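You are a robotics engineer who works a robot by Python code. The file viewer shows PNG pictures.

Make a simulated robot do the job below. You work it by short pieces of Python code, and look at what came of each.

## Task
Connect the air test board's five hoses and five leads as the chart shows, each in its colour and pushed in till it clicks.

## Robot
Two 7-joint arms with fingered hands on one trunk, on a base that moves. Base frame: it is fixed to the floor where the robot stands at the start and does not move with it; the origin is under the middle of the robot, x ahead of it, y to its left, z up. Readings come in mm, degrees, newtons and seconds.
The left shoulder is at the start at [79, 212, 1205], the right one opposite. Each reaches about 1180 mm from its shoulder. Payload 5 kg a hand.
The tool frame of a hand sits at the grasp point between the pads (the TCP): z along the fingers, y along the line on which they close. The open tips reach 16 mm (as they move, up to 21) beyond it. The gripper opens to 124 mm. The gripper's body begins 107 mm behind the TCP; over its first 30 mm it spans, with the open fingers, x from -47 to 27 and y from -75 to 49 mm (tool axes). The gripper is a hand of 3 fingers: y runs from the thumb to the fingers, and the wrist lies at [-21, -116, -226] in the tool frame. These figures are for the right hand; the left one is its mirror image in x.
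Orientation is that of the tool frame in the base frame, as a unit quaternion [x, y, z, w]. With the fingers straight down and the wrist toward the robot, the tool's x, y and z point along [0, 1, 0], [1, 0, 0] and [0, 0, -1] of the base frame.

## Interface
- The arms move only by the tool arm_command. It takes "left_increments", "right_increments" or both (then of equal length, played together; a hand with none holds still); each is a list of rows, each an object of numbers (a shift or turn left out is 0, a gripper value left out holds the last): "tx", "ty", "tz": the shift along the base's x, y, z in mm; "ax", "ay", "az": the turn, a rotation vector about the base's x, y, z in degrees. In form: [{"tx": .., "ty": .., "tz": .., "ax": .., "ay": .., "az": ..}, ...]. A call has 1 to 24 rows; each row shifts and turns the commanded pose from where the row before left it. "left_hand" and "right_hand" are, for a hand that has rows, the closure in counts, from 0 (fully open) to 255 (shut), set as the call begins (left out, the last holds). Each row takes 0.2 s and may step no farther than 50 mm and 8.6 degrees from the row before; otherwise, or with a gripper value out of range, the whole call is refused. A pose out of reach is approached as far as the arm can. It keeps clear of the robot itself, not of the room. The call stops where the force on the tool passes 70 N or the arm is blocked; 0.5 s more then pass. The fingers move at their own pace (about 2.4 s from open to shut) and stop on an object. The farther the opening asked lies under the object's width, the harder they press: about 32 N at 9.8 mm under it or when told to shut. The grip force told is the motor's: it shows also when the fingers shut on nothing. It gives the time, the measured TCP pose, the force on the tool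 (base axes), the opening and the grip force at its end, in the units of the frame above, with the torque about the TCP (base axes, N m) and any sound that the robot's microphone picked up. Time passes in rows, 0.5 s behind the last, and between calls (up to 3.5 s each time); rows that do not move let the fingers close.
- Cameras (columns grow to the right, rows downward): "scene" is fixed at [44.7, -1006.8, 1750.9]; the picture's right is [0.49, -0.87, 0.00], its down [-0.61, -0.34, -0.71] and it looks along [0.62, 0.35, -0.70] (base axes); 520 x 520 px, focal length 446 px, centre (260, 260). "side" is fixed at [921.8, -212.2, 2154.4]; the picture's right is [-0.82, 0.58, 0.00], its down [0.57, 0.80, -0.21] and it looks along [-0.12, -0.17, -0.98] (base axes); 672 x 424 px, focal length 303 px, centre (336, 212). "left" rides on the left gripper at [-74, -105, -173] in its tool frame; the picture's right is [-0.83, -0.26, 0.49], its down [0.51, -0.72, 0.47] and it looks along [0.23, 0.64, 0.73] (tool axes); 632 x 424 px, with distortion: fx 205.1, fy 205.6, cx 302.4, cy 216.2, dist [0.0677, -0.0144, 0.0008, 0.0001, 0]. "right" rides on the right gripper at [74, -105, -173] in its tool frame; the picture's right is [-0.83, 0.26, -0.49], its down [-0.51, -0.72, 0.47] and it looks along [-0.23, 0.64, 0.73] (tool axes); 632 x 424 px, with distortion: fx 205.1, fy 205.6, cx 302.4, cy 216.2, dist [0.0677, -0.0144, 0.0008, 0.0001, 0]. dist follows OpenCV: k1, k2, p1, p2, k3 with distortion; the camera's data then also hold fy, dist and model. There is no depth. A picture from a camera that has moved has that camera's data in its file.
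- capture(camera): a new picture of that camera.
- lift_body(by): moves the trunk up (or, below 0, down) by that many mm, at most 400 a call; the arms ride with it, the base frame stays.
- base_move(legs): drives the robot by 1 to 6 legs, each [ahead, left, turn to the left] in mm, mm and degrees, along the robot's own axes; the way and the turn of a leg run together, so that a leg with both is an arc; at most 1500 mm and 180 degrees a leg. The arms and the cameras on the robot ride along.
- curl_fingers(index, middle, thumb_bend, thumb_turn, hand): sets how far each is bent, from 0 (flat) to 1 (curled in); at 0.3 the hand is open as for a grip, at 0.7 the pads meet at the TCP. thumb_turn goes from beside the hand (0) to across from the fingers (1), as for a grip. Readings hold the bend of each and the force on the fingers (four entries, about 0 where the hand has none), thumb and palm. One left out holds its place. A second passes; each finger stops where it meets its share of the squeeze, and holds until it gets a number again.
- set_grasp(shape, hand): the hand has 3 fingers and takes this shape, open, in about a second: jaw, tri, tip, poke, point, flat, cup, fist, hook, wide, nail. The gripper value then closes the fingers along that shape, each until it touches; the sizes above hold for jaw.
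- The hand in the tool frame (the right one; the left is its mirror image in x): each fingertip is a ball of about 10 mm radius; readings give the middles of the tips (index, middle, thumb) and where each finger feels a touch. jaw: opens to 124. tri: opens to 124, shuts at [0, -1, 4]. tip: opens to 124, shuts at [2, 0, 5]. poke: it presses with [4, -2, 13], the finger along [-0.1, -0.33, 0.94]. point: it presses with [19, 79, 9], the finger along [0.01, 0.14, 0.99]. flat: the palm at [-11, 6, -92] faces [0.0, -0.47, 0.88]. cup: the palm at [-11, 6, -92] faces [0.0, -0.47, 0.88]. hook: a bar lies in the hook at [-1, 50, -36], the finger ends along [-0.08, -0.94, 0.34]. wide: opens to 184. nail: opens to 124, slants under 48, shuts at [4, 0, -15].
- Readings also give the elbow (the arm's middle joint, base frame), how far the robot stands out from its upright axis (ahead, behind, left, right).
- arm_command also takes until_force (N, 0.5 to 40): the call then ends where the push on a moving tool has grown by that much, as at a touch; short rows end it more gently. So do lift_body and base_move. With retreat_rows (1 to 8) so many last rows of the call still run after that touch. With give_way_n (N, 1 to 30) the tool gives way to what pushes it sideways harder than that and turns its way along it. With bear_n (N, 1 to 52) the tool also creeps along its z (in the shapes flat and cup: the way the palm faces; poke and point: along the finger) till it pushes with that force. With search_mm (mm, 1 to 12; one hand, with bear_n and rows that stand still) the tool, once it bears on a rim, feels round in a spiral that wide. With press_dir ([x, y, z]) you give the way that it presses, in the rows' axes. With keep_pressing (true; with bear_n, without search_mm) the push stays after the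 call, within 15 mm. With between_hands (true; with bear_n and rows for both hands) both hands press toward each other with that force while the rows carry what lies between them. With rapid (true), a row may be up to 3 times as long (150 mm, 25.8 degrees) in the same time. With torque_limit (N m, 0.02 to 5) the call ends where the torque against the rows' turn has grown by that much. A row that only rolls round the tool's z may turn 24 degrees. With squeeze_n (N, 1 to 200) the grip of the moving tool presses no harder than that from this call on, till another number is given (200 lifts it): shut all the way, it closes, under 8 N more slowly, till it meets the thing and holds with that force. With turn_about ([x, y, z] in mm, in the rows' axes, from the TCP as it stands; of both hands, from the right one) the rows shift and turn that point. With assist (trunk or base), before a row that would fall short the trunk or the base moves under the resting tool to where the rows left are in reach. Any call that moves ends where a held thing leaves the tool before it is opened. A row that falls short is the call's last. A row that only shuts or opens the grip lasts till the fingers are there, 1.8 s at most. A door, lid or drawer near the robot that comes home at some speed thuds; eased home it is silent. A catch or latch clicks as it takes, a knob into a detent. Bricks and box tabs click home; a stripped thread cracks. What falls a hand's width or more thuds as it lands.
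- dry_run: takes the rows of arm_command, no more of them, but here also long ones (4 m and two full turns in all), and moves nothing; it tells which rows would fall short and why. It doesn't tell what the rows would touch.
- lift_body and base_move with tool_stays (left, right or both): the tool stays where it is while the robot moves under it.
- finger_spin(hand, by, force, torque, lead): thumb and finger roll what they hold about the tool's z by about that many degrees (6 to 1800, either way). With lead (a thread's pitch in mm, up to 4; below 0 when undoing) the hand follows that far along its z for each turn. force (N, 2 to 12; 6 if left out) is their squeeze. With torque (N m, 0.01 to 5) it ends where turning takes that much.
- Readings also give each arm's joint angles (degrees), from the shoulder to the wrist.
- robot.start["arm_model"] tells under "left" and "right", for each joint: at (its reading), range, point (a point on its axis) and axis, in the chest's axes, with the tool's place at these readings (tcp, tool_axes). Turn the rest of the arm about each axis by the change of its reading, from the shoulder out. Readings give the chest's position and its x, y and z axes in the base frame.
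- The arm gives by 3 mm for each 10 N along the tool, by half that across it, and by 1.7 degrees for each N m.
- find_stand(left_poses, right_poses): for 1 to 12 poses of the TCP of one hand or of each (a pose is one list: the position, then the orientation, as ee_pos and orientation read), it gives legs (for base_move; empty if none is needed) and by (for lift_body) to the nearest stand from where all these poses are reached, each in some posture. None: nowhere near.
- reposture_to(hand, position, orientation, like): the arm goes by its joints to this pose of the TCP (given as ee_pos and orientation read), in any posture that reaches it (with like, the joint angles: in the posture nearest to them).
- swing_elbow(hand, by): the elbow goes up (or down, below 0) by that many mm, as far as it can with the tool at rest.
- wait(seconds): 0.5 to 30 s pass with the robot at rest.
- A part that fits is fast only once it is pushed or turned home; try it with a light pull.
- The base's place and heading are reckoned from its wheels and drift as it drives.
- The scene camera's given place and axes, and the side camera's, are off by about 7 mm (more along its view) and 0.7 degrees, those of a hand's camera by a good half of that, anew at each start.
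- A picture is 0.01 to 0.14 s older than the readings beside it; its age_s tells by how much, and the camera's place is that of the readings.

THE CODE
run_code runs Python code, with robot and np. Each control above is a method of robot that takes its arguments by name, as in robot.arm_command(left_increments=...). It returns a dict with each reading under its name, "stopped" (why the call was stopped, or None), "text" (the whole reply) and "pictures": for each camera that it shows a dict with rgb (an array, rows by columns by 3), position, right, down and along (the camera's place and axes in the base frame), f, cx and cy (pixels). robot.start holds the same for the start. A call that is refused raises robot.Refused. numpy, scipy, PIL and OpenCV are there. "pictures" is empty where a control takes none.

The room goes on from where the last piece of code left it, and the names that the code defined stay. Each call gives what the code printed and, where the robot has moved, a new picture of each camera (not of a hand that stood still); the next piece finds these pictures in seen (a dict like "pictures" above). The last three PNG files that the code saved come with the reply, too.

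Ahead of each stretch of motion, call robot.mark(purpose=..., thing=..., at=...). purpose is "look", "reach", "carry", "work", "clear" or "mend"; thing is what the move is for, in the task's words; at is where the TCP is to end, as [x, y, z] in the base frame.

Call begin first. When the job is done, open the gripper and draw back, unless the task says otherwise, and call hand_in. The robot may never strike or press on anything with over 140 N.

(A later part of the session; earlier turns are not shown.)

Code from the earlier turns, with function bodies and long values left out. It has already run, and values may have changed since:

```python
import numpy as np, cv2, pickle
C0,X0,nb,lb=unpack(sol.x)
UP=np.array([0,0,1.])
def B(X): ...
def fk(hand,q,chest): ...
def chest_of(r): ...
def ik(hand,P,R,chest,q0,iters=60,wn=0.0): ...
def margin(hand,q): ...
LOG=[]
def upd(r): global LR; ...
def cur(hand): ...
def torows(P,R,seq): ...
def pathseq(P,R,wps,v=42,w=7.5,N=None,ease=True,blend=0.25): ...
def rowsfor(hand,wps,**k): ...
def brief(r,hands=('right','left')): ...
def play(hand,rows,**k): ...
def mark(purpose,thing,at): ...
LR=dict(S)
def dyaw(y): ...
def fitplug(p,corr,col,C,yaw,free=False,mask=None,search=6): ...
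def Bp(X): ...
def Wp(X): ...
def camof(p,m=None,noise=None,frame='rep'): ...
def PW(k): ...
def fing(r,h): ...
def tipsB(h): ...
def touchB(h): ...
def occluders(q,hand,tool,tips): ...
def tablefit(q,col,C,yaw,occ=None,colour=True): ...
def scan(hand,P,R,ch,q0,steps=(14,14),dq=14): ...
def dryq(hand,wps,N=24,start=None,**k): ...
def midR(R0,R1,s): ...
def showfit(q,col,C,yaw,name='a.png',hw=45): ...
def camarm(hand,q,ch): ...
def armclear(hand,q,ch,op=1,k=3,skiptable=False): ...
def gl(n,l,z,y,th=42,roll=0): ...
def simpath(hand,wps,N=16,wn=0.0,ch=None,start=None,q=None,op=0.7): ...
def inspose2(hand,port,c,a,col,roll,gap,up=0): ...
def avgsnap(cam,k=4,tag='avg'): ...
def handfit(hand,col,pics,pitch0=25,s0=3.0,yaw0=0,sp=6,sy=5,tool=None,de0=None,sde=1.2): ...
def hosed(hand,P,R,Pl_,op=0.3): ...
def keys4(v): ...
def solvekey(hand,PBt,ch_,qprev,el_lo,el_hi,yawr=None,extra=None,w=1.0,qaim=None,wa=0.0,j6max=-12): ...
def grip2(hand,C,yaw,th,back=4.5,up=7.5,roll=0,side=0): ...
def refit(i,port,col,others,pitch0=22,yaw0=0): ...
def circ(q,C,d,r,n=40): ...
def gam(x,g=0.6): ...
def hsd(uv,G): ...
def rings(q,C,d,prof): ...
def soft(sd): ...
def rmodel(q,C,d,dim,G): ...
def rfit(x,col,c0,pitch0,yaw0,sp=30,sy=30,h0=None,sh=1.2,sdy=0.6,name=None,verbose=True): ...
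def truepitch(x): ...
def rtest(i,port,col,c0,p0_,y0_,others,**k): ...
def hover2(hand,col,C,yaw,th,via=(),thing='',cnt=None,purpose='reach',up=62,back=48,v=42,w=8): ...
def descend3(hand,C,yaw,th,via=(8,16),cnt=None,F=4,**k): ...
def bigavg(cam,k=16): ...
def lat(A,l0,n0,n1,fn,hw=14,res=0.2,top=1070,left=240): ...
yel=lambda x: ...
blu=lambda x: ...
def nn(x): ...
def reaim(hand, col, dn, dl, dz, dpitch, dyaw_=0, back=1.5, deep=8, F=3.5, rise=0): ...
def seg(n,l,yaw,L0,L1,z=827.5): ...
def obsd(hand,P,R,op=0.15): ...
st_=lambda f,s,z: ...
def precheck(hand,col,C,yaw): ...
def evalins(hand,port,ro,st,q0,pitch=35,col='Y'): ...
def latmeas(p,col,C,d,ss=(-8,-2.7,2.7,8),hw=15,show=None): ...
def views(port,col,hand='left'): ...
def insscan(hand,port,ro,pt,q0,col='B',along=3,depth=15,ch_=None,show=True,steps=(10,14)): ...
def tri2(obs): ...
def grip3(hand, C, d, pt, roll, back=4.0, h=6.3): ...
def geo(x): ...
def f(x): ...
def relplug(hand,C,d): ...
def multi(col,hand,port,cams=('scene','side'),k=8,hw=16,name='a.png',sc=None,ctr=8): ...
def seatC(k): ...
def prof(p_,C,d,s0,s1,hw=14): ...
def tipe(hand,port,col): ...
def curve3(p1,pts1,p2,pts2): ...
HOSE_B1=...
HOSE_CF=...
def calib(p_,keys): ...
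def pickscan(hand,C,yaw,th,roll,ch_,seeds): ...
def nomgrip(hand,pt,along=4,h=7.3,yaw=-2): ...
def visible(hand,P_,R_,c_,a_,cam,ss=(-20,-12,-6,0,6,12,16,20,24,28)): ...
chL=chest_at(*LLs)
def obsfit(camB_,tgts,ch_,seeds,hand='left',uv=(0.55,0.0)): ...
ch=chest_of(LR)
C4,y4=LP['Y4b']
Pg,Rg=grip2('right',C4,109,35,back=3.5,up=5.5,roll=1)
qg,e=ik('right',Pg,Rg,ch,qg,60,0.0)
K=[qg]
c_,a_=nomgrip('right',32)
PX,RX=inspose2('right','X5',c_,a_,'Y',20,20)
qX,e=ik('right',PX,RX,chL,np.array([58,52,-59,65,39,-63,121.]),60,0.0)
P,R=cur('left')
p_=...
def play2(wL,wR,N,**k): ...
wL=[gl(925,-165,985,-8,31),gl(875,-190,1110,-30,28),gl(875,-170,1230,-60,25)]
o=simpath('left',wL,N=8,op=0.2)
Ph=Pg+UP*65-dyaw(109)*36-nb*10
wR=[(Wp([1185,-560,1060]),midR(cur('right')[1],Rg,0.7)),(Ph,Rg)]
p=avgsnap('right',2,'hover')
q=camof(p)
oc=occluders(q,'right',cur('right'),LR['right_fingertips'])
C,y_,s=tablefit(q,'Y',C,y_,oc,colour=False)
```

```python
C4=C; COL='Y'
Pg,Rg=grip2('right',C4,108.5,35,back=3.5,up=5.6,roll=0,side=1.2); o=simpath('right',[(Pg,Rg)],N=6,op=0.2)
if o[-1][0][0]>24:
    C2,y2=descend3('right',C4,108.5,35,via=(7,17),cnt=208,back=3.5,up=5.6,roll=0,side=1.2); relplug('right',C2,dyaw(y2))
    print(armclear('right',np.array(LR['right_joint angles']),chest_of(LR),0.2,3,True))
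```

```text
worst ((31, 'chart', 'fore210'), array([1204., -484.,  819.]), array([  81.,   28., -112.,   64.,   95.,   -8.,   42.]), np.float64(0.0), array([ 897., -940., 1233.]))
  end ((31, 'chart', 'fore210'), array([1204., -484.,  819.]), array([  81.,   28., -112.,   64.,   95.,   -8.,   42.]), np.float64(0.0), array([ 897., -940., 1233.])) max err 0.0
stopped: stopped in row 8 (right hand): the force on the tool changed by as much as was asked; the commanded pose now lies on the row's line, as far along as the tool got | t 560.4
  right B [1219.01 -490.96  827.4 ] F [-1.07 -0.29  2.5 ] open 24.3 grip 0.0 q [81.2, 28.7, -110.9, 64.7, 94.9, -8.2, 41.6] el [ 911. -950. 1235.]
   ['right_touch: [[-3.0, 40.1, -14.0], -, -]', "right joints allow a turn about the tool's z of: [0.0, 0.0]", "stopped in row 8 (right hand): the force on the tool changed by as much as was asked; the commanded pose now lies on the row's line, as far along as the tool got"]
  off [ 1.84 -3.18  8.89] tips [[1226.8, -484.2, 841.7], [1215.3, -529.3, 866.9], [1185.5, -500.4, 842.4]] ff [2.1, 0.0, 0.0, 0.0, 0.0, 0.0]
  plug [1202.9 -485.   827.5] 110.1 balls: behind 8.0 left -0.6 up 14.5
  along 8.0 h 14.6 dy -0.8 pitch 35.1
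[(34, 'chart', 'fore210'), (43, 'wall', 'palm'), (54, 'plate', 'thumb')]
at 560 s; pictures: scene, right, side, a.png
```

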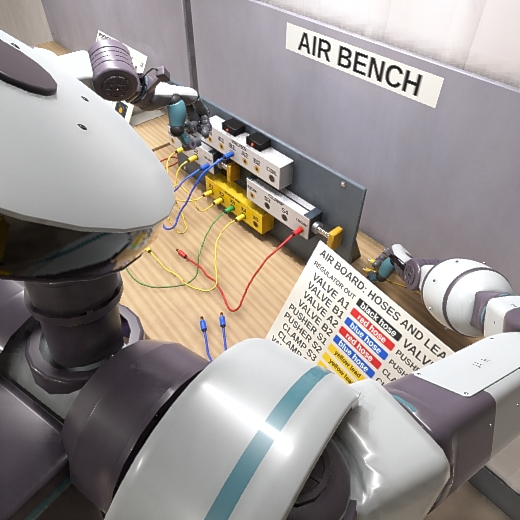

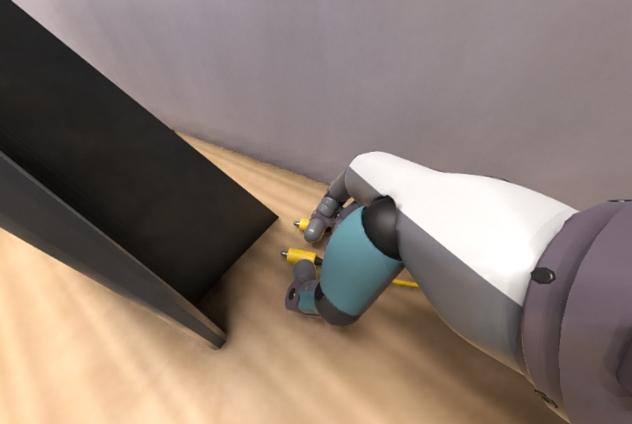

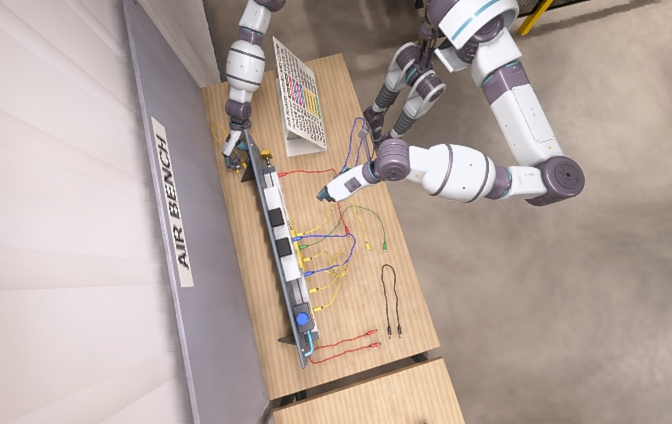

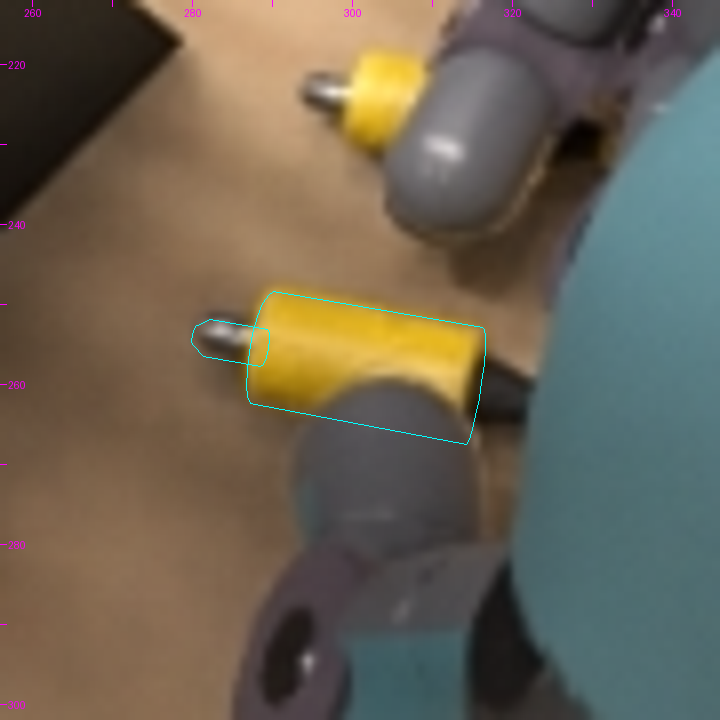

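```python
print(touchB('right'),LR['right_fingertips'],LR['right_opening'])
p=avgsnap('right',3,'pre'); q=camof(p); oc=occluders(q,'right',cur('right'),LR['right_fingertips'])
Ca,ya,s=tablefit(q,'Y',Wp([1243.5,-474.5,827.5]),105,oc,colour=False); print(Bp(Ca),ya,s); showfit(q,'Y',Ca,ya)
ch=chest_of(LR); qn=np.array(LR['right_joint angles'])
for th,yaw in ((35,108),(31,108),(35,103),(31,103)):
  for ro in (-7,-10):
    Pg,Rg=grip2('right',C2,yaw,th,back=3.5,up=6.5,roll=ro,side=1.2); o=simpath('right',[(Pg,Rg)],N=8,op=0.2); qq_=o[-1][2].astype(float); qq_,e=ik('right',Pg,Rg,ch,qq_,30,0.0)
    print(th,yaw,ro,[(int(el[2]),int(round(margin('right',x))),armclear('right',x,ch,0.2,1,True)[0][:2],int(x[4]),int(x[5])) for k,x,el in scan('right',Pg,Rg,ch,qq_,(5,5),14)])
```

```text
[[1247.0, -484.0, 837.3], None, None] [[4.7, 20.9, -14.1], [-12.8, -4.2, -57.3], [3.4, -23.4, -16.1]] 24.3
[1243.58 -472.63  827.5 ] 107.64081971904213 118.62182807541693
  worst ((-3, 'chart', 'fore310'), array([1205., -483.,  820.]), array([ 72.,  31., -96.,  67.,  57.,  -9.,  65.]), np.float64(0.0), array([ 872., -968., 1182.]))
  end ((-3, 'chart', 'fore310'), array([1205., -483.,  820.]), array([ 72.,  31., -96.,  67.,  57.,  -9.,  65.]), np.float64(0.0), array([ 872., -968., 1182.])) max err 0.0
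35 108 -7 [(1078, 50, (-35, 'chart'), 61, -25), (1106, 52, (-33, 'chart'), 62, -20), (1134, 54, (-31, 'chart'), 62, -16), (1160, 54, (-18, 'chart'), 61, -12), (1181, 51, (-4, 'chart'), 56, -9), (1195, 46, (8, 'chart'), 50, -7), (1206, 42, (14, 'chart'), 42, -6), (1213, 40, (16, 'chart'), 33, -5), (1219, 38, (17, 'chart'), 24, -4)]
  worst ((-22, 'chart', 'fore310'), array([1206., -482.,  820.]), array([ 68.,  31., -89.,  68.,  49., -10.,  66.]), np.float64(0.0), array([ 858., -976., 1158.]))
  end ((-22, 'chart', 'fore310'), array([1206., -482.,  820.]), array([ 68.,  31., -89.,  68.,  49., -10.,  66.]), np.float64(0.0), array([ 858., -976., 1158.])) max err 0.0
35 108 -10 [(1062, 50, (-38, 'chart'), 58, -23), (1090, 52, (-35, 'chart'), 58, -19), (1116, 53, (-32, 'chart'), 57, -15), (1139, 54, (-30, 'chart'), 54, -12), (1157, 54, (-22, 'chart'), 48, -9), (1171, 53, (-14, 'chart'), 41, -8), (1181, 49, (-6, 'chart'), 33, -7), (1190, 46, (0, 'chart'), 25, -6), (1197, 44, (6, 'chart'), 16, -5)]
  worst ((-3, 'chart', 'fore310'), array([1205., -484.,  819.]), array([ 72.,  31., -95.,  68.,  48., -14.,  71.]), np.float64(0.0), array([ 872., -968., 1182.]))
  end ((-3, 'chart', 'fore310'), array([1205., -484.,  819.]), array([ 72.,  31., -95.,  68.,  48., -14.,  71.]), np.float64(0.0), array([ 872., -968., 1182.])) max err 0.0
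31 108 -7 [(1074, 50, (-37, 'chart'), 52, -28), (1102, 52, (-36, 'chart'), 53, -24), (1131, 53, (-34, 'chart'), 53, -20), (1157, 54, (-20, 'chart'), 51, -17), (1181, 52, (-3, 'chart'), 47, -14), (1200, 46, (10, 'chart'), 42, -11), (1215, 41, (14, 'chart'), 35, -10), (1227, 37, (17, 'chart'), 27, -9), (1237, 33, (19, 'chart'), 19, -8)]
  worst ((-23, 'chart', 'fore310'), array([1206., -483.,  820.]), array([ 68.,  31., -89.,  69.,  40., -15.,  72.]), np.float64(0.0), array([ 859., -975., 1158.]))
  end ((-23, 'chart', 'fore310'), array([1206., -483.,  820.]), array([ 68.,  31., -89.,  69.,  40., -15.,  72.]), np.float64(0.0), array([ 859., -975., 1158.])) max err 0.0
31 108 -10 [(1059, 49, (-41, 'chart'), 49, -27), (1086, 52, (-38, 'chart'), 49, -23), (1113, 53, (-36, 'chart'), 47, -19), (1137, 54, (-34, 'chart'), 44, -16), (1159, 54, (-23, 'chart'), 40, -14), (1177, 52, (-10, 'chart'), 34, -12), (1192, 47, (2, 'chart'), 27, -11), (1205, 43, (7, 'chart'), 19, -10), (1216, 39, (10, 'chart'), 12, -9)]
  worst ((-29, 'chart', 'fore310'), array([1205., -483.,  820.]), array([ 66.,  31., -86.,  70.,  39., -16.,  78.]), np.float64(0.0), array([ 854., -977., 1150.]))
  end ((-29, 'chart', 'fore310'), array([1205., -483.,  820.]), array([ 66.,  31., -86.,  70.,  39., -16.,  78.]), np.float64(0.0), array([ 854., -977., 1150.])) max err 0.0
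35 103 -7 [(1048, 48, (-42, 'chart'), 46, -29), (1075, 51, (-41, 'chart'), 46, -25), (1102, 53, (-36, 'chart'), 45, -21), (1127, 54, (-36, 'chart'), 43, -18), (1150, 54, (-29, 'chart'), 39, -16), (1169, 54, (-16, 'chart'), 33, -14), (1186, 49, (-4, 'chart'), 27, -12), (1201, 44, (4, 'chart'), 20, -11), (1213, 39, (7, 'chart'), 12, -11)]
  worst ((-36, 'chart', 'fore310'), array([1206., -483.,  820.]), array([ 62.,  31., -80.,  70.,  33., -16.,  77.]), np.float64(0.0), array([ 840., -981., 1129.]))
  end ((-36, 'chart', 'fore310'), array([1206., -483.,  820.]), array([ 62.,  31., -80.,  70.,  33., -16.,  77.]), np.float64(0.0), array([ 840., -981., 1129.])) max err 0.0
35 103 -10 [(1033, 47, (-46, 'chart'), 43, -27), (1058, 50, (-45, 'chart'), 43, -24), (1082, 52, (-39, 'chart'), 41, -21), (1106, 54, (-36, 'chart'), 37, -18), (1127, 54, (-36, 'chart'), 33, -16), (1146, 55, (-33, 'chart'), 27, -14), (1163, 55, (-23, 'chart'), 21, -13), (1178, 50, (-13, 'chart'), 14, -12), (1192, 45, (-2, 'chart'), 6, -12)]
  worst ((-25, 'chart', 'fore310'), array([1205., -484.,  819.]), array([ 68.,  31., -88.,  71.,  35., -20.,  81.]), np.float64(0.0), array([ 859., -974., 1158.]))
  end ((-25, 'chart', 'fore310'), array([1205., -484.,  819.]), array([ 68.,  31., -88.,  71.,  35., -20.,  81.]), np.float64(0.0), array([ 859., -974., 1158.])) max err 0.0
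31 103 -7 [(1050, 48, (-46, 'chart'), 40, -32), (1077, 51, (-40, 'chart'), 40, -28), (1105, 53, (-39, 'chart'), 39, -25), (1132, 54, (-38, 'chart'), 37, -22), (1158, 54, (-24, 'chart'), 34, -20), (1181, 51, (-7, 'chart'), 30, -18), (1201, 45, (2, 'chart'), 25, -16), (1220, 39, (7, 'chart'), 19, -15), (1236, 34, (11, 'chart'), 12, -14)]
  worst ((-38, 'chart', 'fore310'), array([1206., -484.,  820.]), array([ 64.,  31., -82.,  71.,  29., -20.,  81.]), np.float64(0.0), array([ 846., -979., 1136.]))
  end ((-38, 'chart', 'fore310'), array([1206., -484.,  820.]), array([ 64.,  31., -82.,  71.,  29., -20.,  81.]), np.float64(0.0), array([ 846., -979., 1136.])) max err 0.0
31 103 -10 [(1034, 47, (-51, 'chart'), 36, -31), (1060, 50, (-45, 'chart'), 36, -27), (1086, 52, (-42, 'chart'), 34, -25), (1111, 53, (-40, 'chart'), 32, -22), (1136, 54, (-38, 'chart'), 28, -20), (1158, 54, (-27, 'chart'), 24, -18), (1179, 51, (-12, 'chart'), 18, -17), (1198, 45, (-2, 'chart'), 13, -16), (1215, 39, (2, 'chart'), 6, -16)]
at 561 s; pictures: a.png
```

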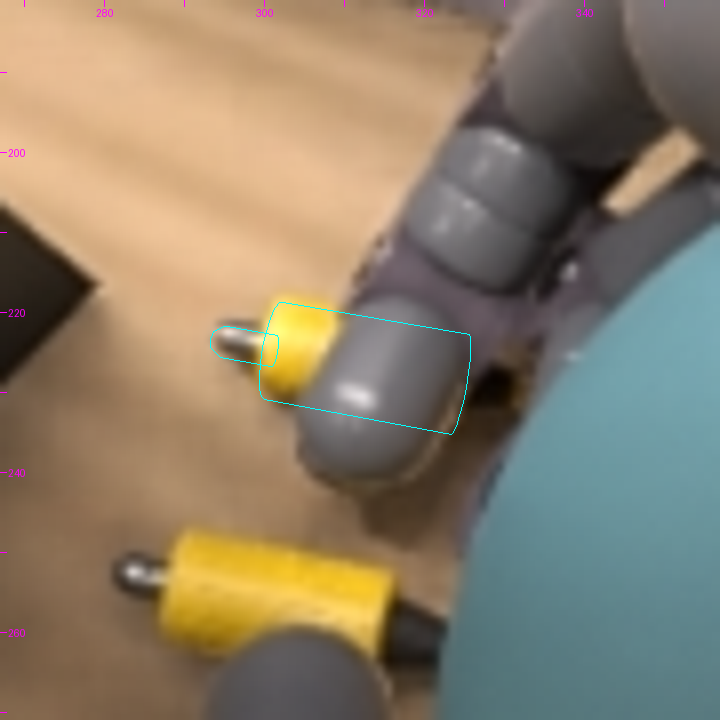

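```python
P,R=cur('right'); d=dyaw(108); sd=np.cross(UP,d)
Pg,Rg=grip2('right',C2,108.5,35,back=3.5,up=6.6,roll=0,side=1.0); print(B(Pg-P))
dz=Pg[2]-P[2]; lat_=(Pg-P)@sd
seq=[(P-d*6+UP*0.8,R),(P-d*12.5+sd*lat_,R),(P-d*13+sd*lat_+UP*dz*0.55,R),(P-d*11.5+sd*lat_+UP*dz,R)]
seq+=[(seq[-1][0]+(Pg-seq[-1][0])*s,R) for s in (0.25,0.5,0.75,1.0)]
mark('reach','yellow lead for HUB X5 and CLAMP S3',Pg)
r=play('right',torows(P,R,seq),until_force=5); print('off',B(cur('right')[0]-Pg),touchB('right'))
C3,y3=precheck('right','Y',C2,108); relplug('right',C3,dyaw(y3))
```

```text
[-2.12  3.63 -7.89]
stopped: stopped in row 8 (right hand): the force on the tool changed by as much as was asked; the commanded pose now lies on the row's line, as far along as the tool got | t 562.9
  right B [1218.94 -494.19  819.4 ] F [ 0.35 -0.94  0.1 ] open 23.2 grip 0.0 q [79.6, 28.9, -108.8, 63.9, 95.4, -8.9, 39.3] el [ 907. -952. 1226.]
   ["right joints allow a turn about the tool's z of: [0.0, 0.0]", "stopped in row 8 (right hand): the force on the tool changed by as much as was asked; the commanded pose now lies on the row's line, as far along as the tool got"]
off [ 2.04 -6.86 -0.11] [[1246.9, -487.2, 829.3], None, None]
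  plug [1202.5 -485.   827.5] 110.0 balls: behind 11.1 left 0.3 up 6.5 z 833.7 834.4 ff [0.1, 0.0, 0.0, 0.0, 0.0, 0.0]
  along 11.1 h 6.6 dy -0.0 pitch 35.1
at 563 s; pictures: scene, right, side, a.png
```

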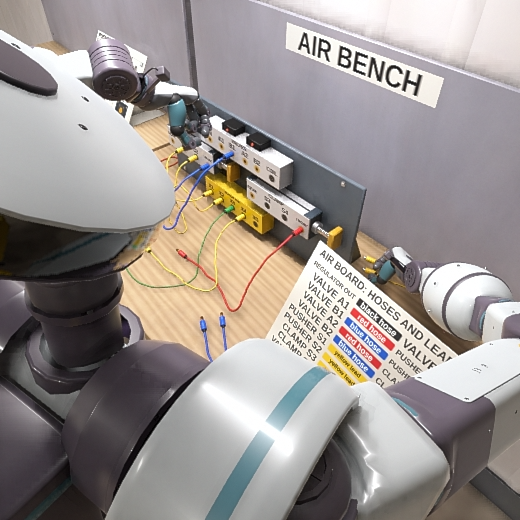

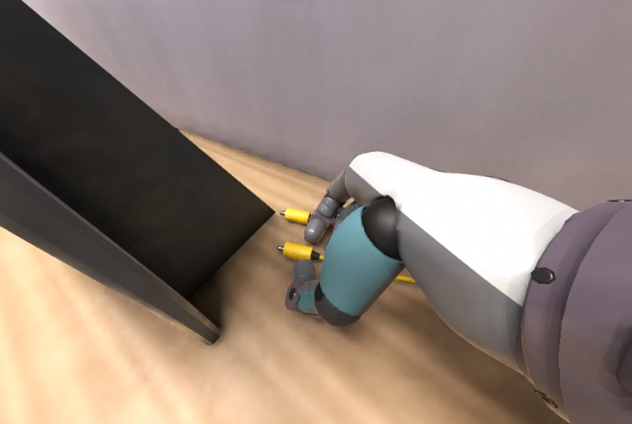

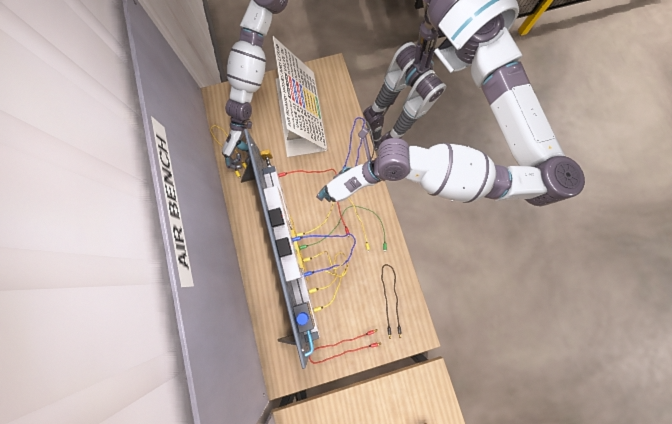

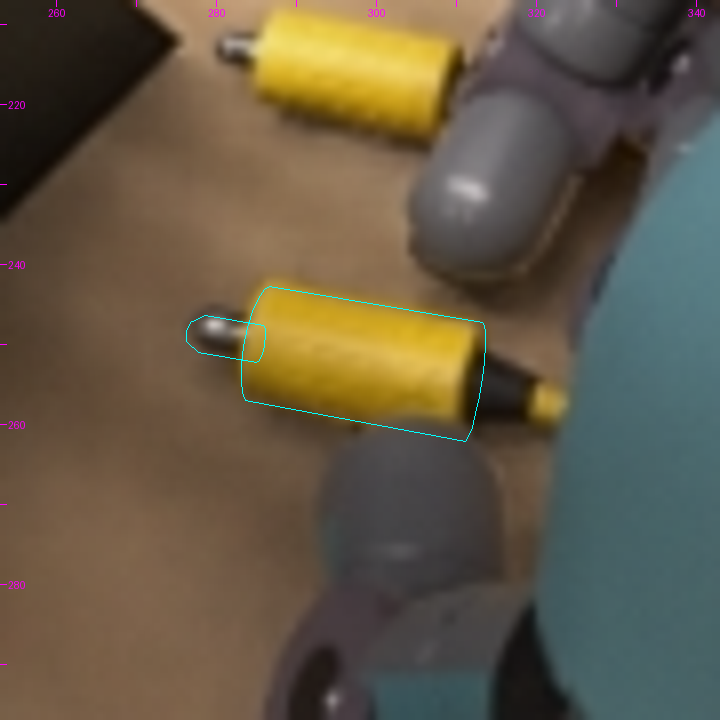

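```python
P,R=cur('right'); Pg,Rg=grip2('right',C3,108.5,35,back=3.5,up=6.3,roll=0,side=1.0)
r=play('right',torows(P,R,[(P+(Pg-P)*s+UP*u,R) for s,u in ((0.25,0.5),(0.5,0.6),(0.75,0.4),(1,0))]),until_force=8); print('off',B(cur('right')[0]-Pg),touchB('right'))
C3,y3=precheck('right','Y',C3,108); relplug('right',C3,dyaw(y3))
```

```text
stopped: None | t 564.4
  right B [1215.1  -487.08  818.8 ] F [-0.73 -0.06  0.5 ] open 23.0 grip 0.1 q [80.7, 28.1, -111.2, 64.3, 92.5, -7.7, 44.1] el [ 910. -944. 1230.]
   ['right_touch: [[-0.9, 46.3, -20.6], -, -]', "right joints allow a turn about the tool's z of: [0.0, 0.0]"]
off [-1.46  0.3  -0.41] [[1249.6, -480.1, 835.3], None, None]
  plug [1202.6 -485.4  827.5] 109.9 balls: behind 2.7 left 1.4 up 6.0 z 833.1 833.8 ff [0.5, 0.0, 0.0, 0.1, 0.0, 0.1]
  along 2.7 h 6.0 dy 1.4 pitch 35.1
at 564 s; pictures: scene, right, side, a.png
```

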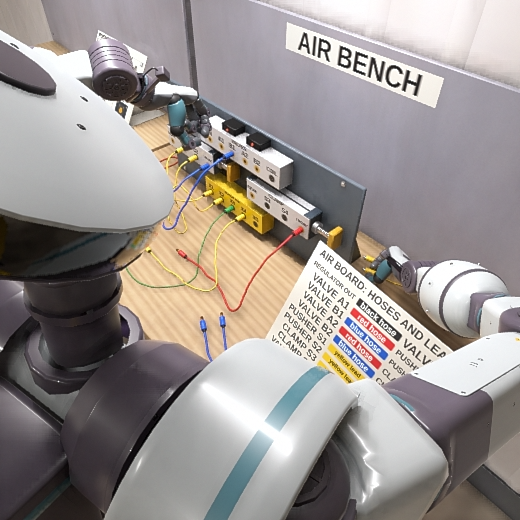

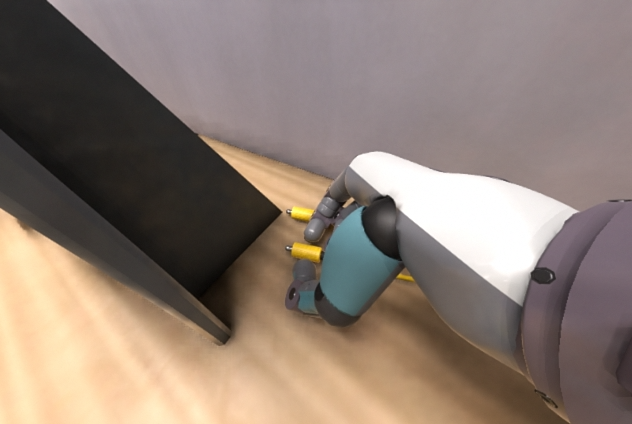

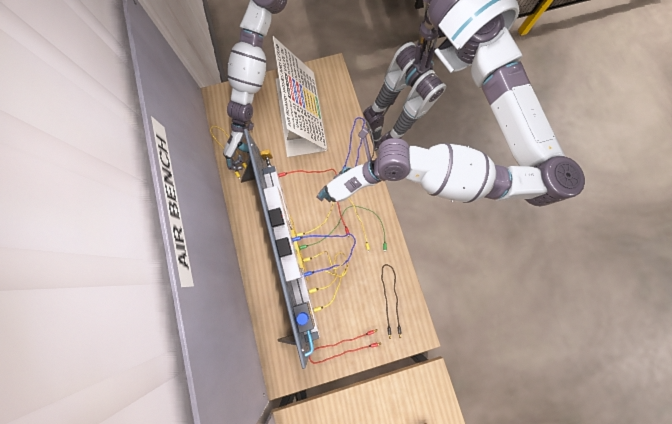

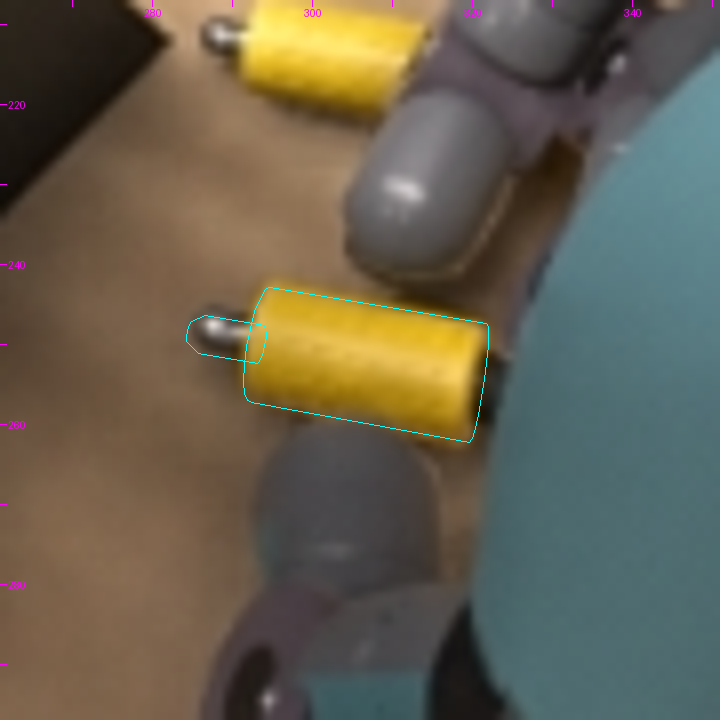

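```python
v=-dyaw(108)*0.6
r=play('right',[dict(tx=float(v[0]),ty=float(v[1]),tz=-1.0),dict(tz=0),dict(tz=0)],right_hand=255,squeeze_n=8); fing(r,'right'); print(tipsB('right'),LR['right_touch'])
p=avgsnap('right',2,'shut'); c,a=handfit('right','Y',[p],pitch0=35,s0=2,sp=1.5)
for x in LOG:
    t=x.get('right_touch')
    if t and isinstance(t[0],(list,tuple)) and isinstance(t[2],(list,tuple)):
        ft=x['right_fingertips']; print(x['clock'],np.round(Bp(np.array(x['right_ee_pos']))),'op',x['right_opening'],'g',x['right_grip_force'],t[0],t[2],'sep %.1f'%(ft[0][1]-ft[2][1]))
```

```text
stopped: None | t 565.6
  right B [1215.59 -487.54  817.5 ] F [ 0.55 -0.33 -0.1 ] open 10.4 grip 7.8 q [80.2, 28.2, -110.4, 63.9, 93.3, -8.1, 42.6] el [ 908. -944. 1226.]
   ['left_mean force: [0.15, 0.04, 0.04]', 'right_mean force: [0.03, 0.37, 0.54]', 'right_touch: [[4.7, 5.8, -12.0], -, [0.7, -9.9, -13.2]]', "right joints allow a turn about the tool's z of: [0.0, 0.0]"]
  tips [[6.2, 14.2, -13.9], [-12.8, -4.2, -57.3], [3.2, -17.6, -15.2]] ff [1.0, 0.0, 0.0, 0.1, 0.7, 0.0] bend [0.74, 0.93, 0.5, 1.0] mom [-0.04  0.03  0.  ]
[[1216.6, -481.6, 832.5], [1211.9, -525.9, 857.0], [1187.4, -494.8, 831.7]] [[4.7, 5.8, -12.0], None, [0.7, -9.9, -13.2]]
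in hand: centre [ 3.94 -1.08 -7.09] pitch 34.9 yaw -0.5 along 3.6 dy 0.65 h 6.6 (prior 8.3) score 203
16.3 [689.  71. 842.] op 4.3 g 4.5 [0.0, 2.6, 8.2] [-1.2, -4.1, 8.3] sep 15.8
29.6 [684.  74. 822.] op 5.6 g 5.1 [-0.3, 4.8, -6.5] [-1.0, -9.8, -6.3] sep 29.3
35.1 [685.  74. 819.] op 5.3 g 5.3 [0.9, 4.3, -7.5] [1.8, -12.7, -8.8] sep 27.8
37.0 [684.  74. 866.] op 4.9 g 4.9 [0.5, 4.9, -7.6] [3.0, -10.0, -8.2] sep 27.8
38.9 [707.  62. 980.] op 4.2 g 4.7 [2.0, 3.8, -7.1] [0.3, -10.1, -8.5] sep 27.8
39.5 [707.  62. 980.] op 4.2 g 5.6 [1.2, 3.3, -6.1] [1.5, -9.8, -8.6] sep 27.8
46.3 [707.  66. 978.] op 3.6 g 5.5 [0.8, 4.2, -6.0] [2.3, -9.4, -9.0] sep 27.8
50.8 [982. 166. 975.] op 3.7 g 5.5 [0.5, 3.3, -7.0] [1.6, -10.3, -8.3] sep 27.8
54.5 [983. 167. 975.] op 3.7 g 5.5 [1.1, 3.5, -6.4] [0.9, -9.8, -7.8] sep 27.8
56.2 [1005.  167.  974.] op 3.5 g 5.1 [0.7, 3.8, -6.2] [0.6, -9.9, -8.4] sep 27.8
58.9 [1014.  167.  974.] op 4.0 g 12.0 [0.8, 3.6, -5.9] [0.8, -10.0, -7.3] sep 28.9
61.2 [1022.  168.  975.] op 4.6 g 11.5 [1.6, 3.4, -5.8] [1.0, -10.4, -7.9] sep 28.4
62.1 [1022.  168.  975.] op 2.5 g 31.7 [-0.5, 3.8, -5.2] [1.1, -9.9, -6.7] sep 28.4
64.7 [1026.  168.  975.] op 2.1 g 31.8 [2.9, 5.7, -4.5] [1.6, -9.7, -7.1] sep 27.1
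65.8 [1024.  170.  976.] op 2.0 g 32.2 [1.8, 4.4, -6.7] [2.9, -10.0, -7.1] sep 27.3
80.3 [628.  62. 823.] op 6.5 g 8.5 [-0.4, 3.7, -5.8] [-0.2, -10.1, -6.3] sep 29.8
81.0 [628.  62. 821.] op 5.7 g 8.4 [0.4, 5.3, -6.9] [0.7, -9.8, -8.3] sep 29.4
82.7 [627.  62. 867.] op 2.9 g 20.1 [1.7, 5.0, -4.7] [1.4, -10.4, -5.6] sep 27.9
88.1 [987.  97. 872.] op 2.8 g 20.0 [5.1, 4.5, -5.3] [3.9, -10.6, -4.9] sep 25.8
90.5 [1002.   96.  875.] op 3.1 g 19.5 [8.3, 4.2, -5.2] [4.0, -10.0, -5.0] sep 27.3
93.7 [1010.   97.  876.] op 3.4 g 20.3 [7.9, 4.9, -5.6] [4.1, -9.4, -4.6] sep 27.4
96.4 [1020.   98.  877.] op 1.7 g 31.9 [0.5, 4.1, -7.4] [2.6, -10.5, -6.5] sep 27.6
99.1 [1024.   97.  877.] op 1.1 g 31.7 [0.0, 4.5, -5.7] [0.1, -8.6, -6.2] sep 26.4
100.3 [1023.   98.  876.] op 1.0 g 31.6 [0.2, 4.6, -5.7] [1.5, -9.5, -6.3] sep 26.7
101.3 [1024.   98.  877.] op 0.9 g 32.1 [1.3, 4.8, -6.5] [-0.5, -8.9, -5.5] sep 26.7
116.7 [849. 138. 826.] op 5.4 g 9.2 [-0.4, 3.4, -5.9] [-1.6, -9.9, -7.1] sep 28.8
121.5 [988. 234. 974.] op 4.6 g 9.2 [-0.2, 4.0, -5.8] [0.9, -9.7, -8.3] sep 28.5
126.6 [1002.  234.  976.] op 5.6 g 9.2 [0.8, 3.5, -6.5] [1.6, -10.2, -7.8] sep 28.0
130.2 [1012.  236.  973.] op 5.6 g 8.9 [0.1, 3.9, -6.4] [1.0, -10.3, -8.3] sep 27.9
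133.7 [1020.  236.  974.] op 2.2 g 31.7 [0.0, 3.7, -5.2] [-0.4, -11.0, -7.8] sep 27.9
135.0 [1017.  235.  974.] op 2.3 g 32.3 [1.0, 4.4, -6.0] [1.3, -10.0, -7.7] sep 28.7
136.3 [1015.  235.  974.] op 1.6 g 32.1 [2.3, 3.5, -6.6] [3.2, -9.4, -7.5] sep 27.8
338.5 [1086. -526.  824.] op 7.5 g 5.2 [3.5, 34.6, -10.0] [2.4, -9.7, -7.3] sep 29.8
345.0 [1086. -524.  821.] op 7.7 g 6.4 [1.8, 5.0, -9.0] [2.9, -9.3, -10.7] sep 30.0
346.6 [1080. -524.  864.] op 6.0 g 18.9 [0.9, 4.4, -7.5] [-0.9, -9.4, -6.9] sep 29.4
351.4 [1021. -485. 1575.] op 5.1 g 21.6 [0.5, 5.4, -5.7] [-0.4, -9.7, -6.9] sep 28.6
358.3 [ 965. -231. 1430.] op 4.8 g 21.7 [0.6, 5.2, -6.1] [-0.9, -9.5, -7.1] sep 28.6
366.7 [ 809. -149. 1261.] op 5.5 g 21.9 [1.0, 4.3, -6.1] [-0.8, -10.1, -6.6] sep 30.2
371.1 [761.  30. 831.] op 5.0 g 22.2 [0.8, 4.4, -5.5] [0.6, -10.1, -6.0] sep 28.8
372.3 [760.  31. 823.] op 5.0 g 22.0 [0.4, 5.7, -6.0] [1.6, -9.7, -5.2] sep 28.8
565.6 [1202. -483.  818.] op 10.4 g 7.8 [4.7, 5.8, -12.0] [0.7, -9.9, -13.2] sep 31.8
at 566 s; pictures: scene, right, side, fit.png
```

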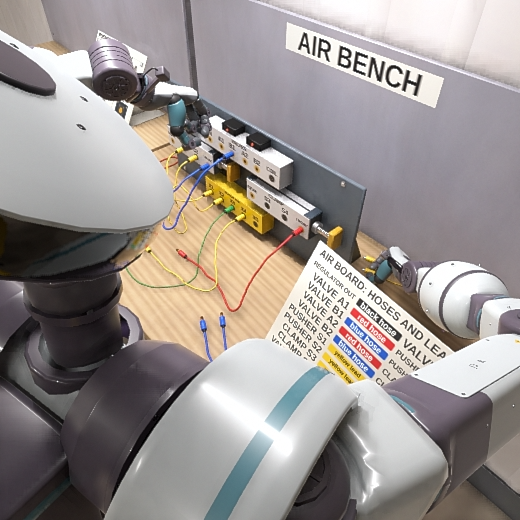

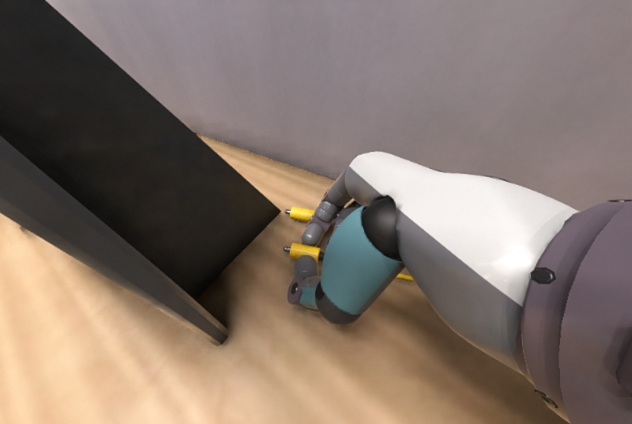

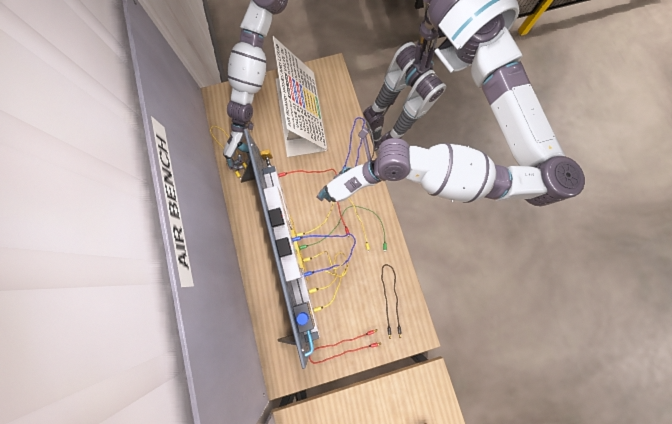

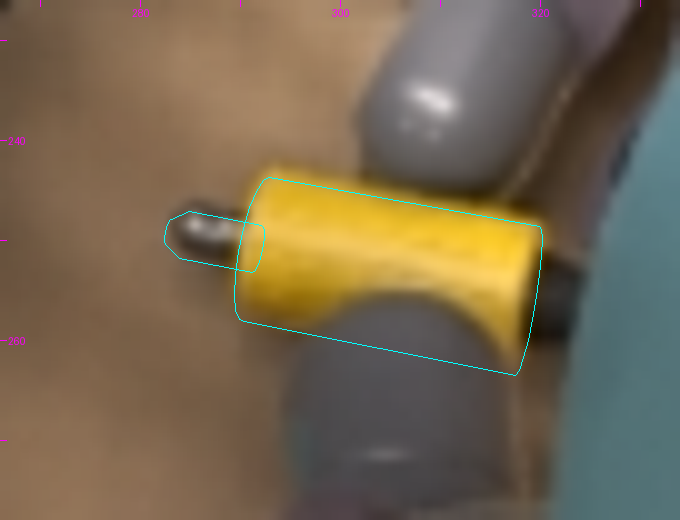

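```python
ch=chest_of(LR); P,R=cur('right'); q0=np.array(LR['right_joint angles'])
K=[q0]
for PBt,lo,hi in (((1195,-515,960),12,25),((1175,-560,1250),42,55),((1130,-570,1500),55,65),((1030,-510,1650),55,68),((900,-410,1660),55,68)):
    K.append(solvekey('right',np.array(PBt,float),ch,K[-1],lo,hi,w=1.0))
KP=[fk('right',q_,ch)[:2] for q_ in K[1:]]
wps=[(P+UP*30-dyaw(108)*4,R),KP[0]]
o=simpath('right',wps+KP[1:],N=20,op=0.1)
for x in o: print(x)
print(dryq('right',wps+KP[1:]))
```

```text
[1195. -515.  960.] [  88.   39. -106.   79.   96.  -12.   44.] plug el 12 yaw 109 elbow [  888. -1029.  1293.] wrist [1136. -711. 1112.] [(52, 'wall', 'palm')] (-46, 97)
[1175. -560. 1250.] [ 93.  56. -91.  97. 111. -12.  55.] plug el 42 yaw 98 elbow [  831. -1146.  1345.] wrist [1101. -797. 1304.] [(74, 'wall', 'palm')] (-49, 95)
[1130. -570. 1500.] [101.  59. -80. 103. 117. -12.  60.] plug el 55 yaw 111 elbow [  813. -1169.  1392.] wrist [1063. -815. 1483.] [(117, 'wall', 'palm')] (-51, 95)
[1030. -510. 1650.] [107.  53. -74. 106. 118. -12.  61.] plug el 55 yaw 136 elbow [  837. -1133.  1434.] wrist [1007. -758. 1600.] [(204, 'wall', 'palm')] (-51, 95)
[ 900. -410. 1660.] [109.  44. -73. 110. 121. -12.  63.] plug el 55 yaw 149 elbow [  873. -1064.  1452.] wrist [ 940. -657. 1613.] [(309, 'wall', 'fore160')] (-51, 94)
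  worst ((46, 'wall', 'palm'), array([1202., -493.,  869.]), array([  85.,   31., -113.,   70.,   90.,   -8.,   49.]), np.float64(0.0), array([ 901., -967., 1267.]))
  end ((310, 'wall', 'fore160'), array([ 900., -410., 1660.]), array([110.,  44., -75., 110., 125., -11.,  59.]), np.float64(0.0), array([  870., -1067.,  1462.])) max err 0.0
((46, 'wall', 'palm'), array([1202., -493.,  869.]), array([  85.,   31., -113.,   70.,   90.,   -8.,   49.]), np.float64(0.0), array([ 901., -967., 1267.]))
((49, 'wall', 'palm'), array([1198., -505.,  919.]), array([  87.,   36., -111.,   76.,   94.,  -10.,   46.]), np.float64(0.0), array([  896., -1001.,  1287.]))
((52, 'wall', 'palm'), array([1194., -516.,  970.]), array([  89.,   40., -107.,   80.,   98.,  -11.,   43.]), np.float64(0.0), array([  887., -1033.,  1300.]))
((55, 'wall', 'palm'), array([1191., -525., 1021.]), array([  89.,   44., -104.,   84.,  102.,  -12.,   43.]), np.float64(0.0), array([  877., -1061.,  1310.]))
((58, 'wall', 'palm'), array([1187., -533., 1073.]), array([  90.,   47., -101.,   88.,  105.,  -12.,   44.]), np.float64(0.0), array([  866., -1085.,  1319.]))
((62, 'wall', 'palm'), array([1184., -540., 1124.]), array([ 91.,  50., -98.,  91., 109., -12.,  45.]), np.float64(0.0), array([  856., -1106.,  1328.]))
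((67, 'wall', 'palm'), array([1180., -548., 1176.]), array([ 92.,  53., -96.,  94., 111., -12.,  47.]), np.float64(0.0), array([  845., -1124.,  1337.]))
((72, 'wall', 'palm'), array([1177., -556., 1227.]), array([ 94.,  55., -94.,  96., 114., -11.,  51.]), np.float64(0.0), array([  836., -1139.,  1348.]))
((79, 'wall', 'palm'), array([1170., -561., 1279.]), array([ 96.,  57., -92.,  98., 115., -11.,  53.]), np.float64(0.0), array([  828., -1151.,  1360.]))
((88, 'wall', 'palm'), array([1161., -563., 1330.]), array([ 97.,  58., -90., 100., 117., -11.,  53.]), np.float64(0.0), array([  822., -1159.,  1369.]))
((97, 'wall', 'palm'), array([1151., -565., 1381.]), array([ 99.,  59., -88., 102., 118., -11.,  54.]), np.float64(0.0), array([  817., -1165.,  1379.]))
((106, 'wall', 'palm'), array([1142., -567., 1433.]), array([100.,  59., -86., 103., 119., -11.,  55.]), np.float64(0.0), array([  814., -1169.,  1388.]))
((115, 'wall', 'palm'), array([1132., -569., 1484.]), array([102.,  59., -84., 103., 121., -11.,  56.]), np.float64(0.0), array([  812., -1170.,  1398.]))
((134, 'wall', 'palm'), array([1110., -558., 1530.]), array([104.,  59., -82., 104., 121., -11.,  57.]), np.float64(0.0), array([  814., -1166.,  1409.]))
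((158, 'wall', 'palm'), array([1083., -542., 1571.]), array([106.,  57., -80., 105., 122., -11.,  57.]), np.float64(0.0), array([  820., -1158.,  1420.]))
((182, 'wall', 'palm'), array([1055., -525., 1612.]), array([108.,  56., -79., 106., 122., -11.,  57.]), np.float64(0.0), array([  826., -1147.,  1432.]))
((209, 'wall', 'palm'), array([1024., -505., 1647.]), array([109.,  54., -77., 106., 123., -11.,  57.]), np.float64(0.0), array([  835., -1133.,  1443.]))
((243, 'wall', 'palm'), array([ 983., -474., 1654.]), array([110.,  51., -76., 108., 124., -11.,  58.]), np.float64(0.0), array([  846., -1115.,  1450.]))
((277, 'wall', 'palm'), array([ 941., -442., 1657.]), array([110.,  48., -76., 109., 125., -11.,  58.]), np.float64(0.0), array([  858., -1093.,  1456.]))
((310, 'wall', 'fore160'), array([ 900., -410., 1660.]), array([110.,  44., -75., 110., 125., -11.,  59.]), np.float64(0.0), array([  870., -1067.,  1462.]))
every row is in reach
at 566 s; pictures: scene, side
```

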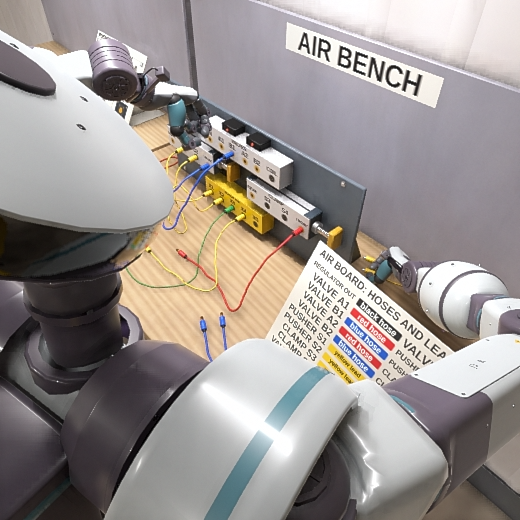

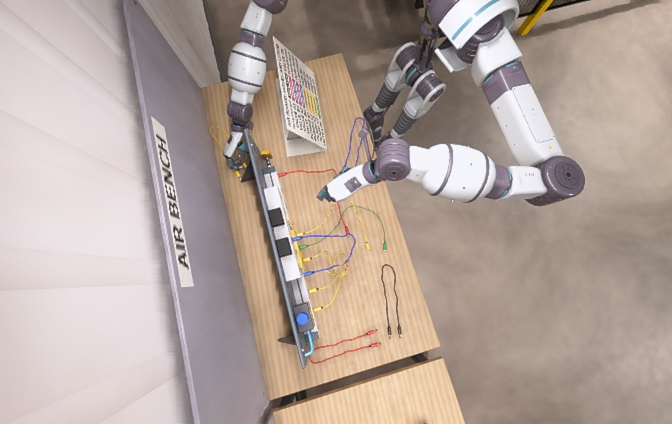

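```python
mark('carry','yellow lead to HUB X5',PW('X5')-nb*15)
r=play('right',[dict(tz=0)]+rowsfor('right',wps,v=20,w=4),right_hand=255,squeeze_n=200); fing(r,'right')
p=avgsnap('right',2,'lift'); c,a=handfit('right','Y',[p],pitch0=32,s0=2,yaw0=-0.5,sp=10,sy=2)
```

```text
stopped: None | t 568.0
  right B [1208.23 -519.77  960.  ] F [-0.04  0.09 -0.1 ] open 6.5 grip 14.4 q [89.4, 39.2, -109.2, 79.7, 95.8, -10.7, 45.4] el [  904. -1031.  1303.]
   ['right_touch: [[3.4, 5.1, -12.4], -, [3.1, -8.3, -13.5]]', "right joints allow a turn about the tool's z of: [0.0, 0.0]"]
  tips [[6.2, 11.4, -14.7], [-12.5, -3.0, -71.0], [1.8, -16.2, -16.8]] ff [10.8, 0.0, 0.0, 0.0, 10.3, 0.0] bend [0.74, 1.0, 0.5, 1.0] mom [-0.01  0.02 -0.01]
in hand: centre [ 3.77 -1.95 -7.47] pitch 27.1 yaw 0.3 along 3.6 dy 0.44 h 7.5 (prior 8.3) score 198
at 568 s; pictures: scene, right, side, fit.png
```

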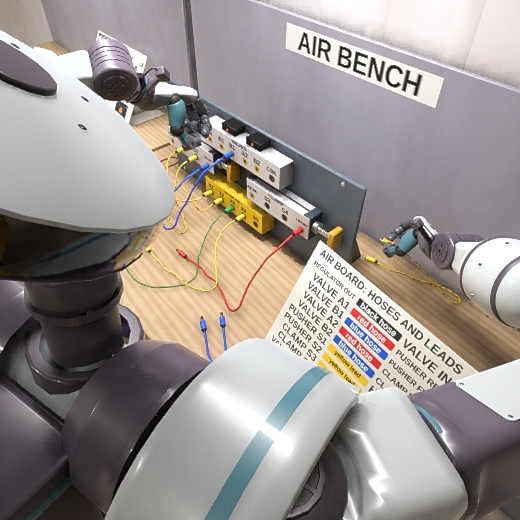

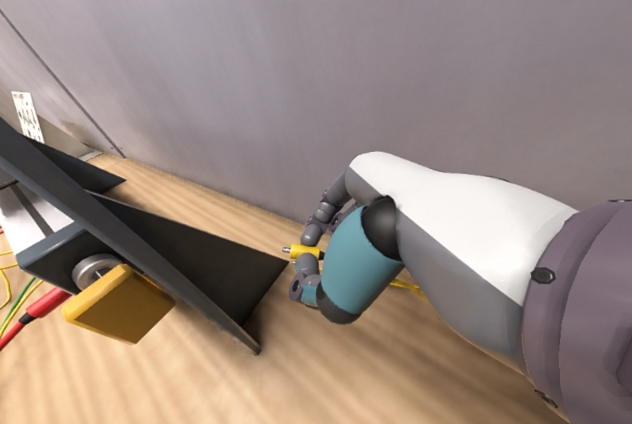

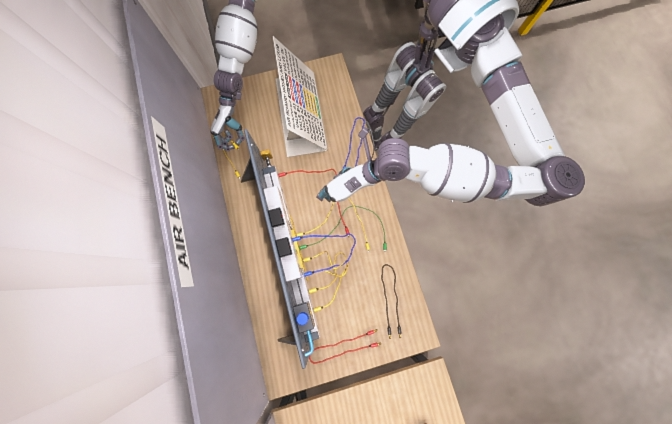

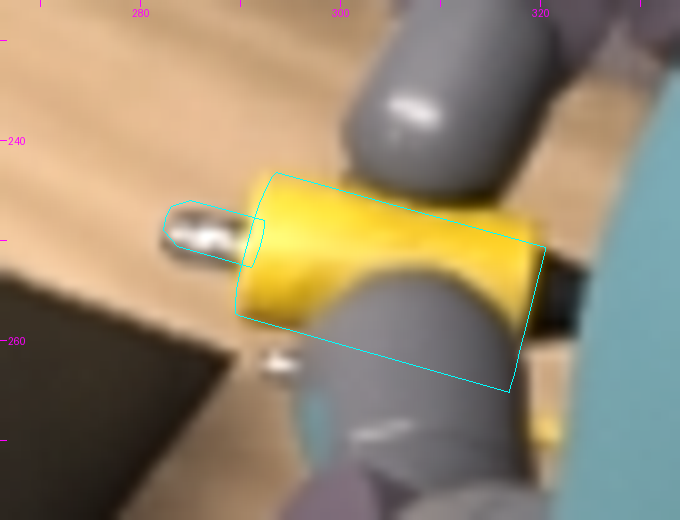

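```python
rows=rowsfor('right',KP[1:],v=38,w=6); print(len(rows))
r=play('right',rows); fing(r,'right')
p=avgsnap('right',2,'lift'); c,a=handfit('right','Y',[p],pitch0=33,s0=2,yaw0=-0.5,sp=10,sy=2)
```

```text
26
stopped: None | t 574.4
  right B [ 912.75 -413.15 1659.7 ] F [-0.76  0.04 -0.4 ] open 6.8 grip 14.4 q [109.8, 44.3, -74.4, 110.4, 124.0, -10.6, 59.7] el [  883. -1066.  1456.]
   ['right_touch: [[3.9, 5.2, -11.4], -, [2.4, -9.0, -13.0]]', "right joints allow a turn about the tool's z of: [150.0, -210.0]"]
  tips [[6.2, 11.4, -14.7], [-12.5, -3.0, -71.0], [2.8, -15.2, -17.1]] ff [11.6, 0.0, 0.0, 0.1, 11.3, 0.0] bend [0.75, 1.0, 0.5, 1.0] mom [-0.01  0.02  0.02]
in hand: centre [ 4.95 -1.71 -7.81] pitch 31.3 yaw 0.0 along 4.6 dy 0.19 h 6.7 (prior 8.3) score 226
at 574 s; pictures: scene, right, side, fit.png
```

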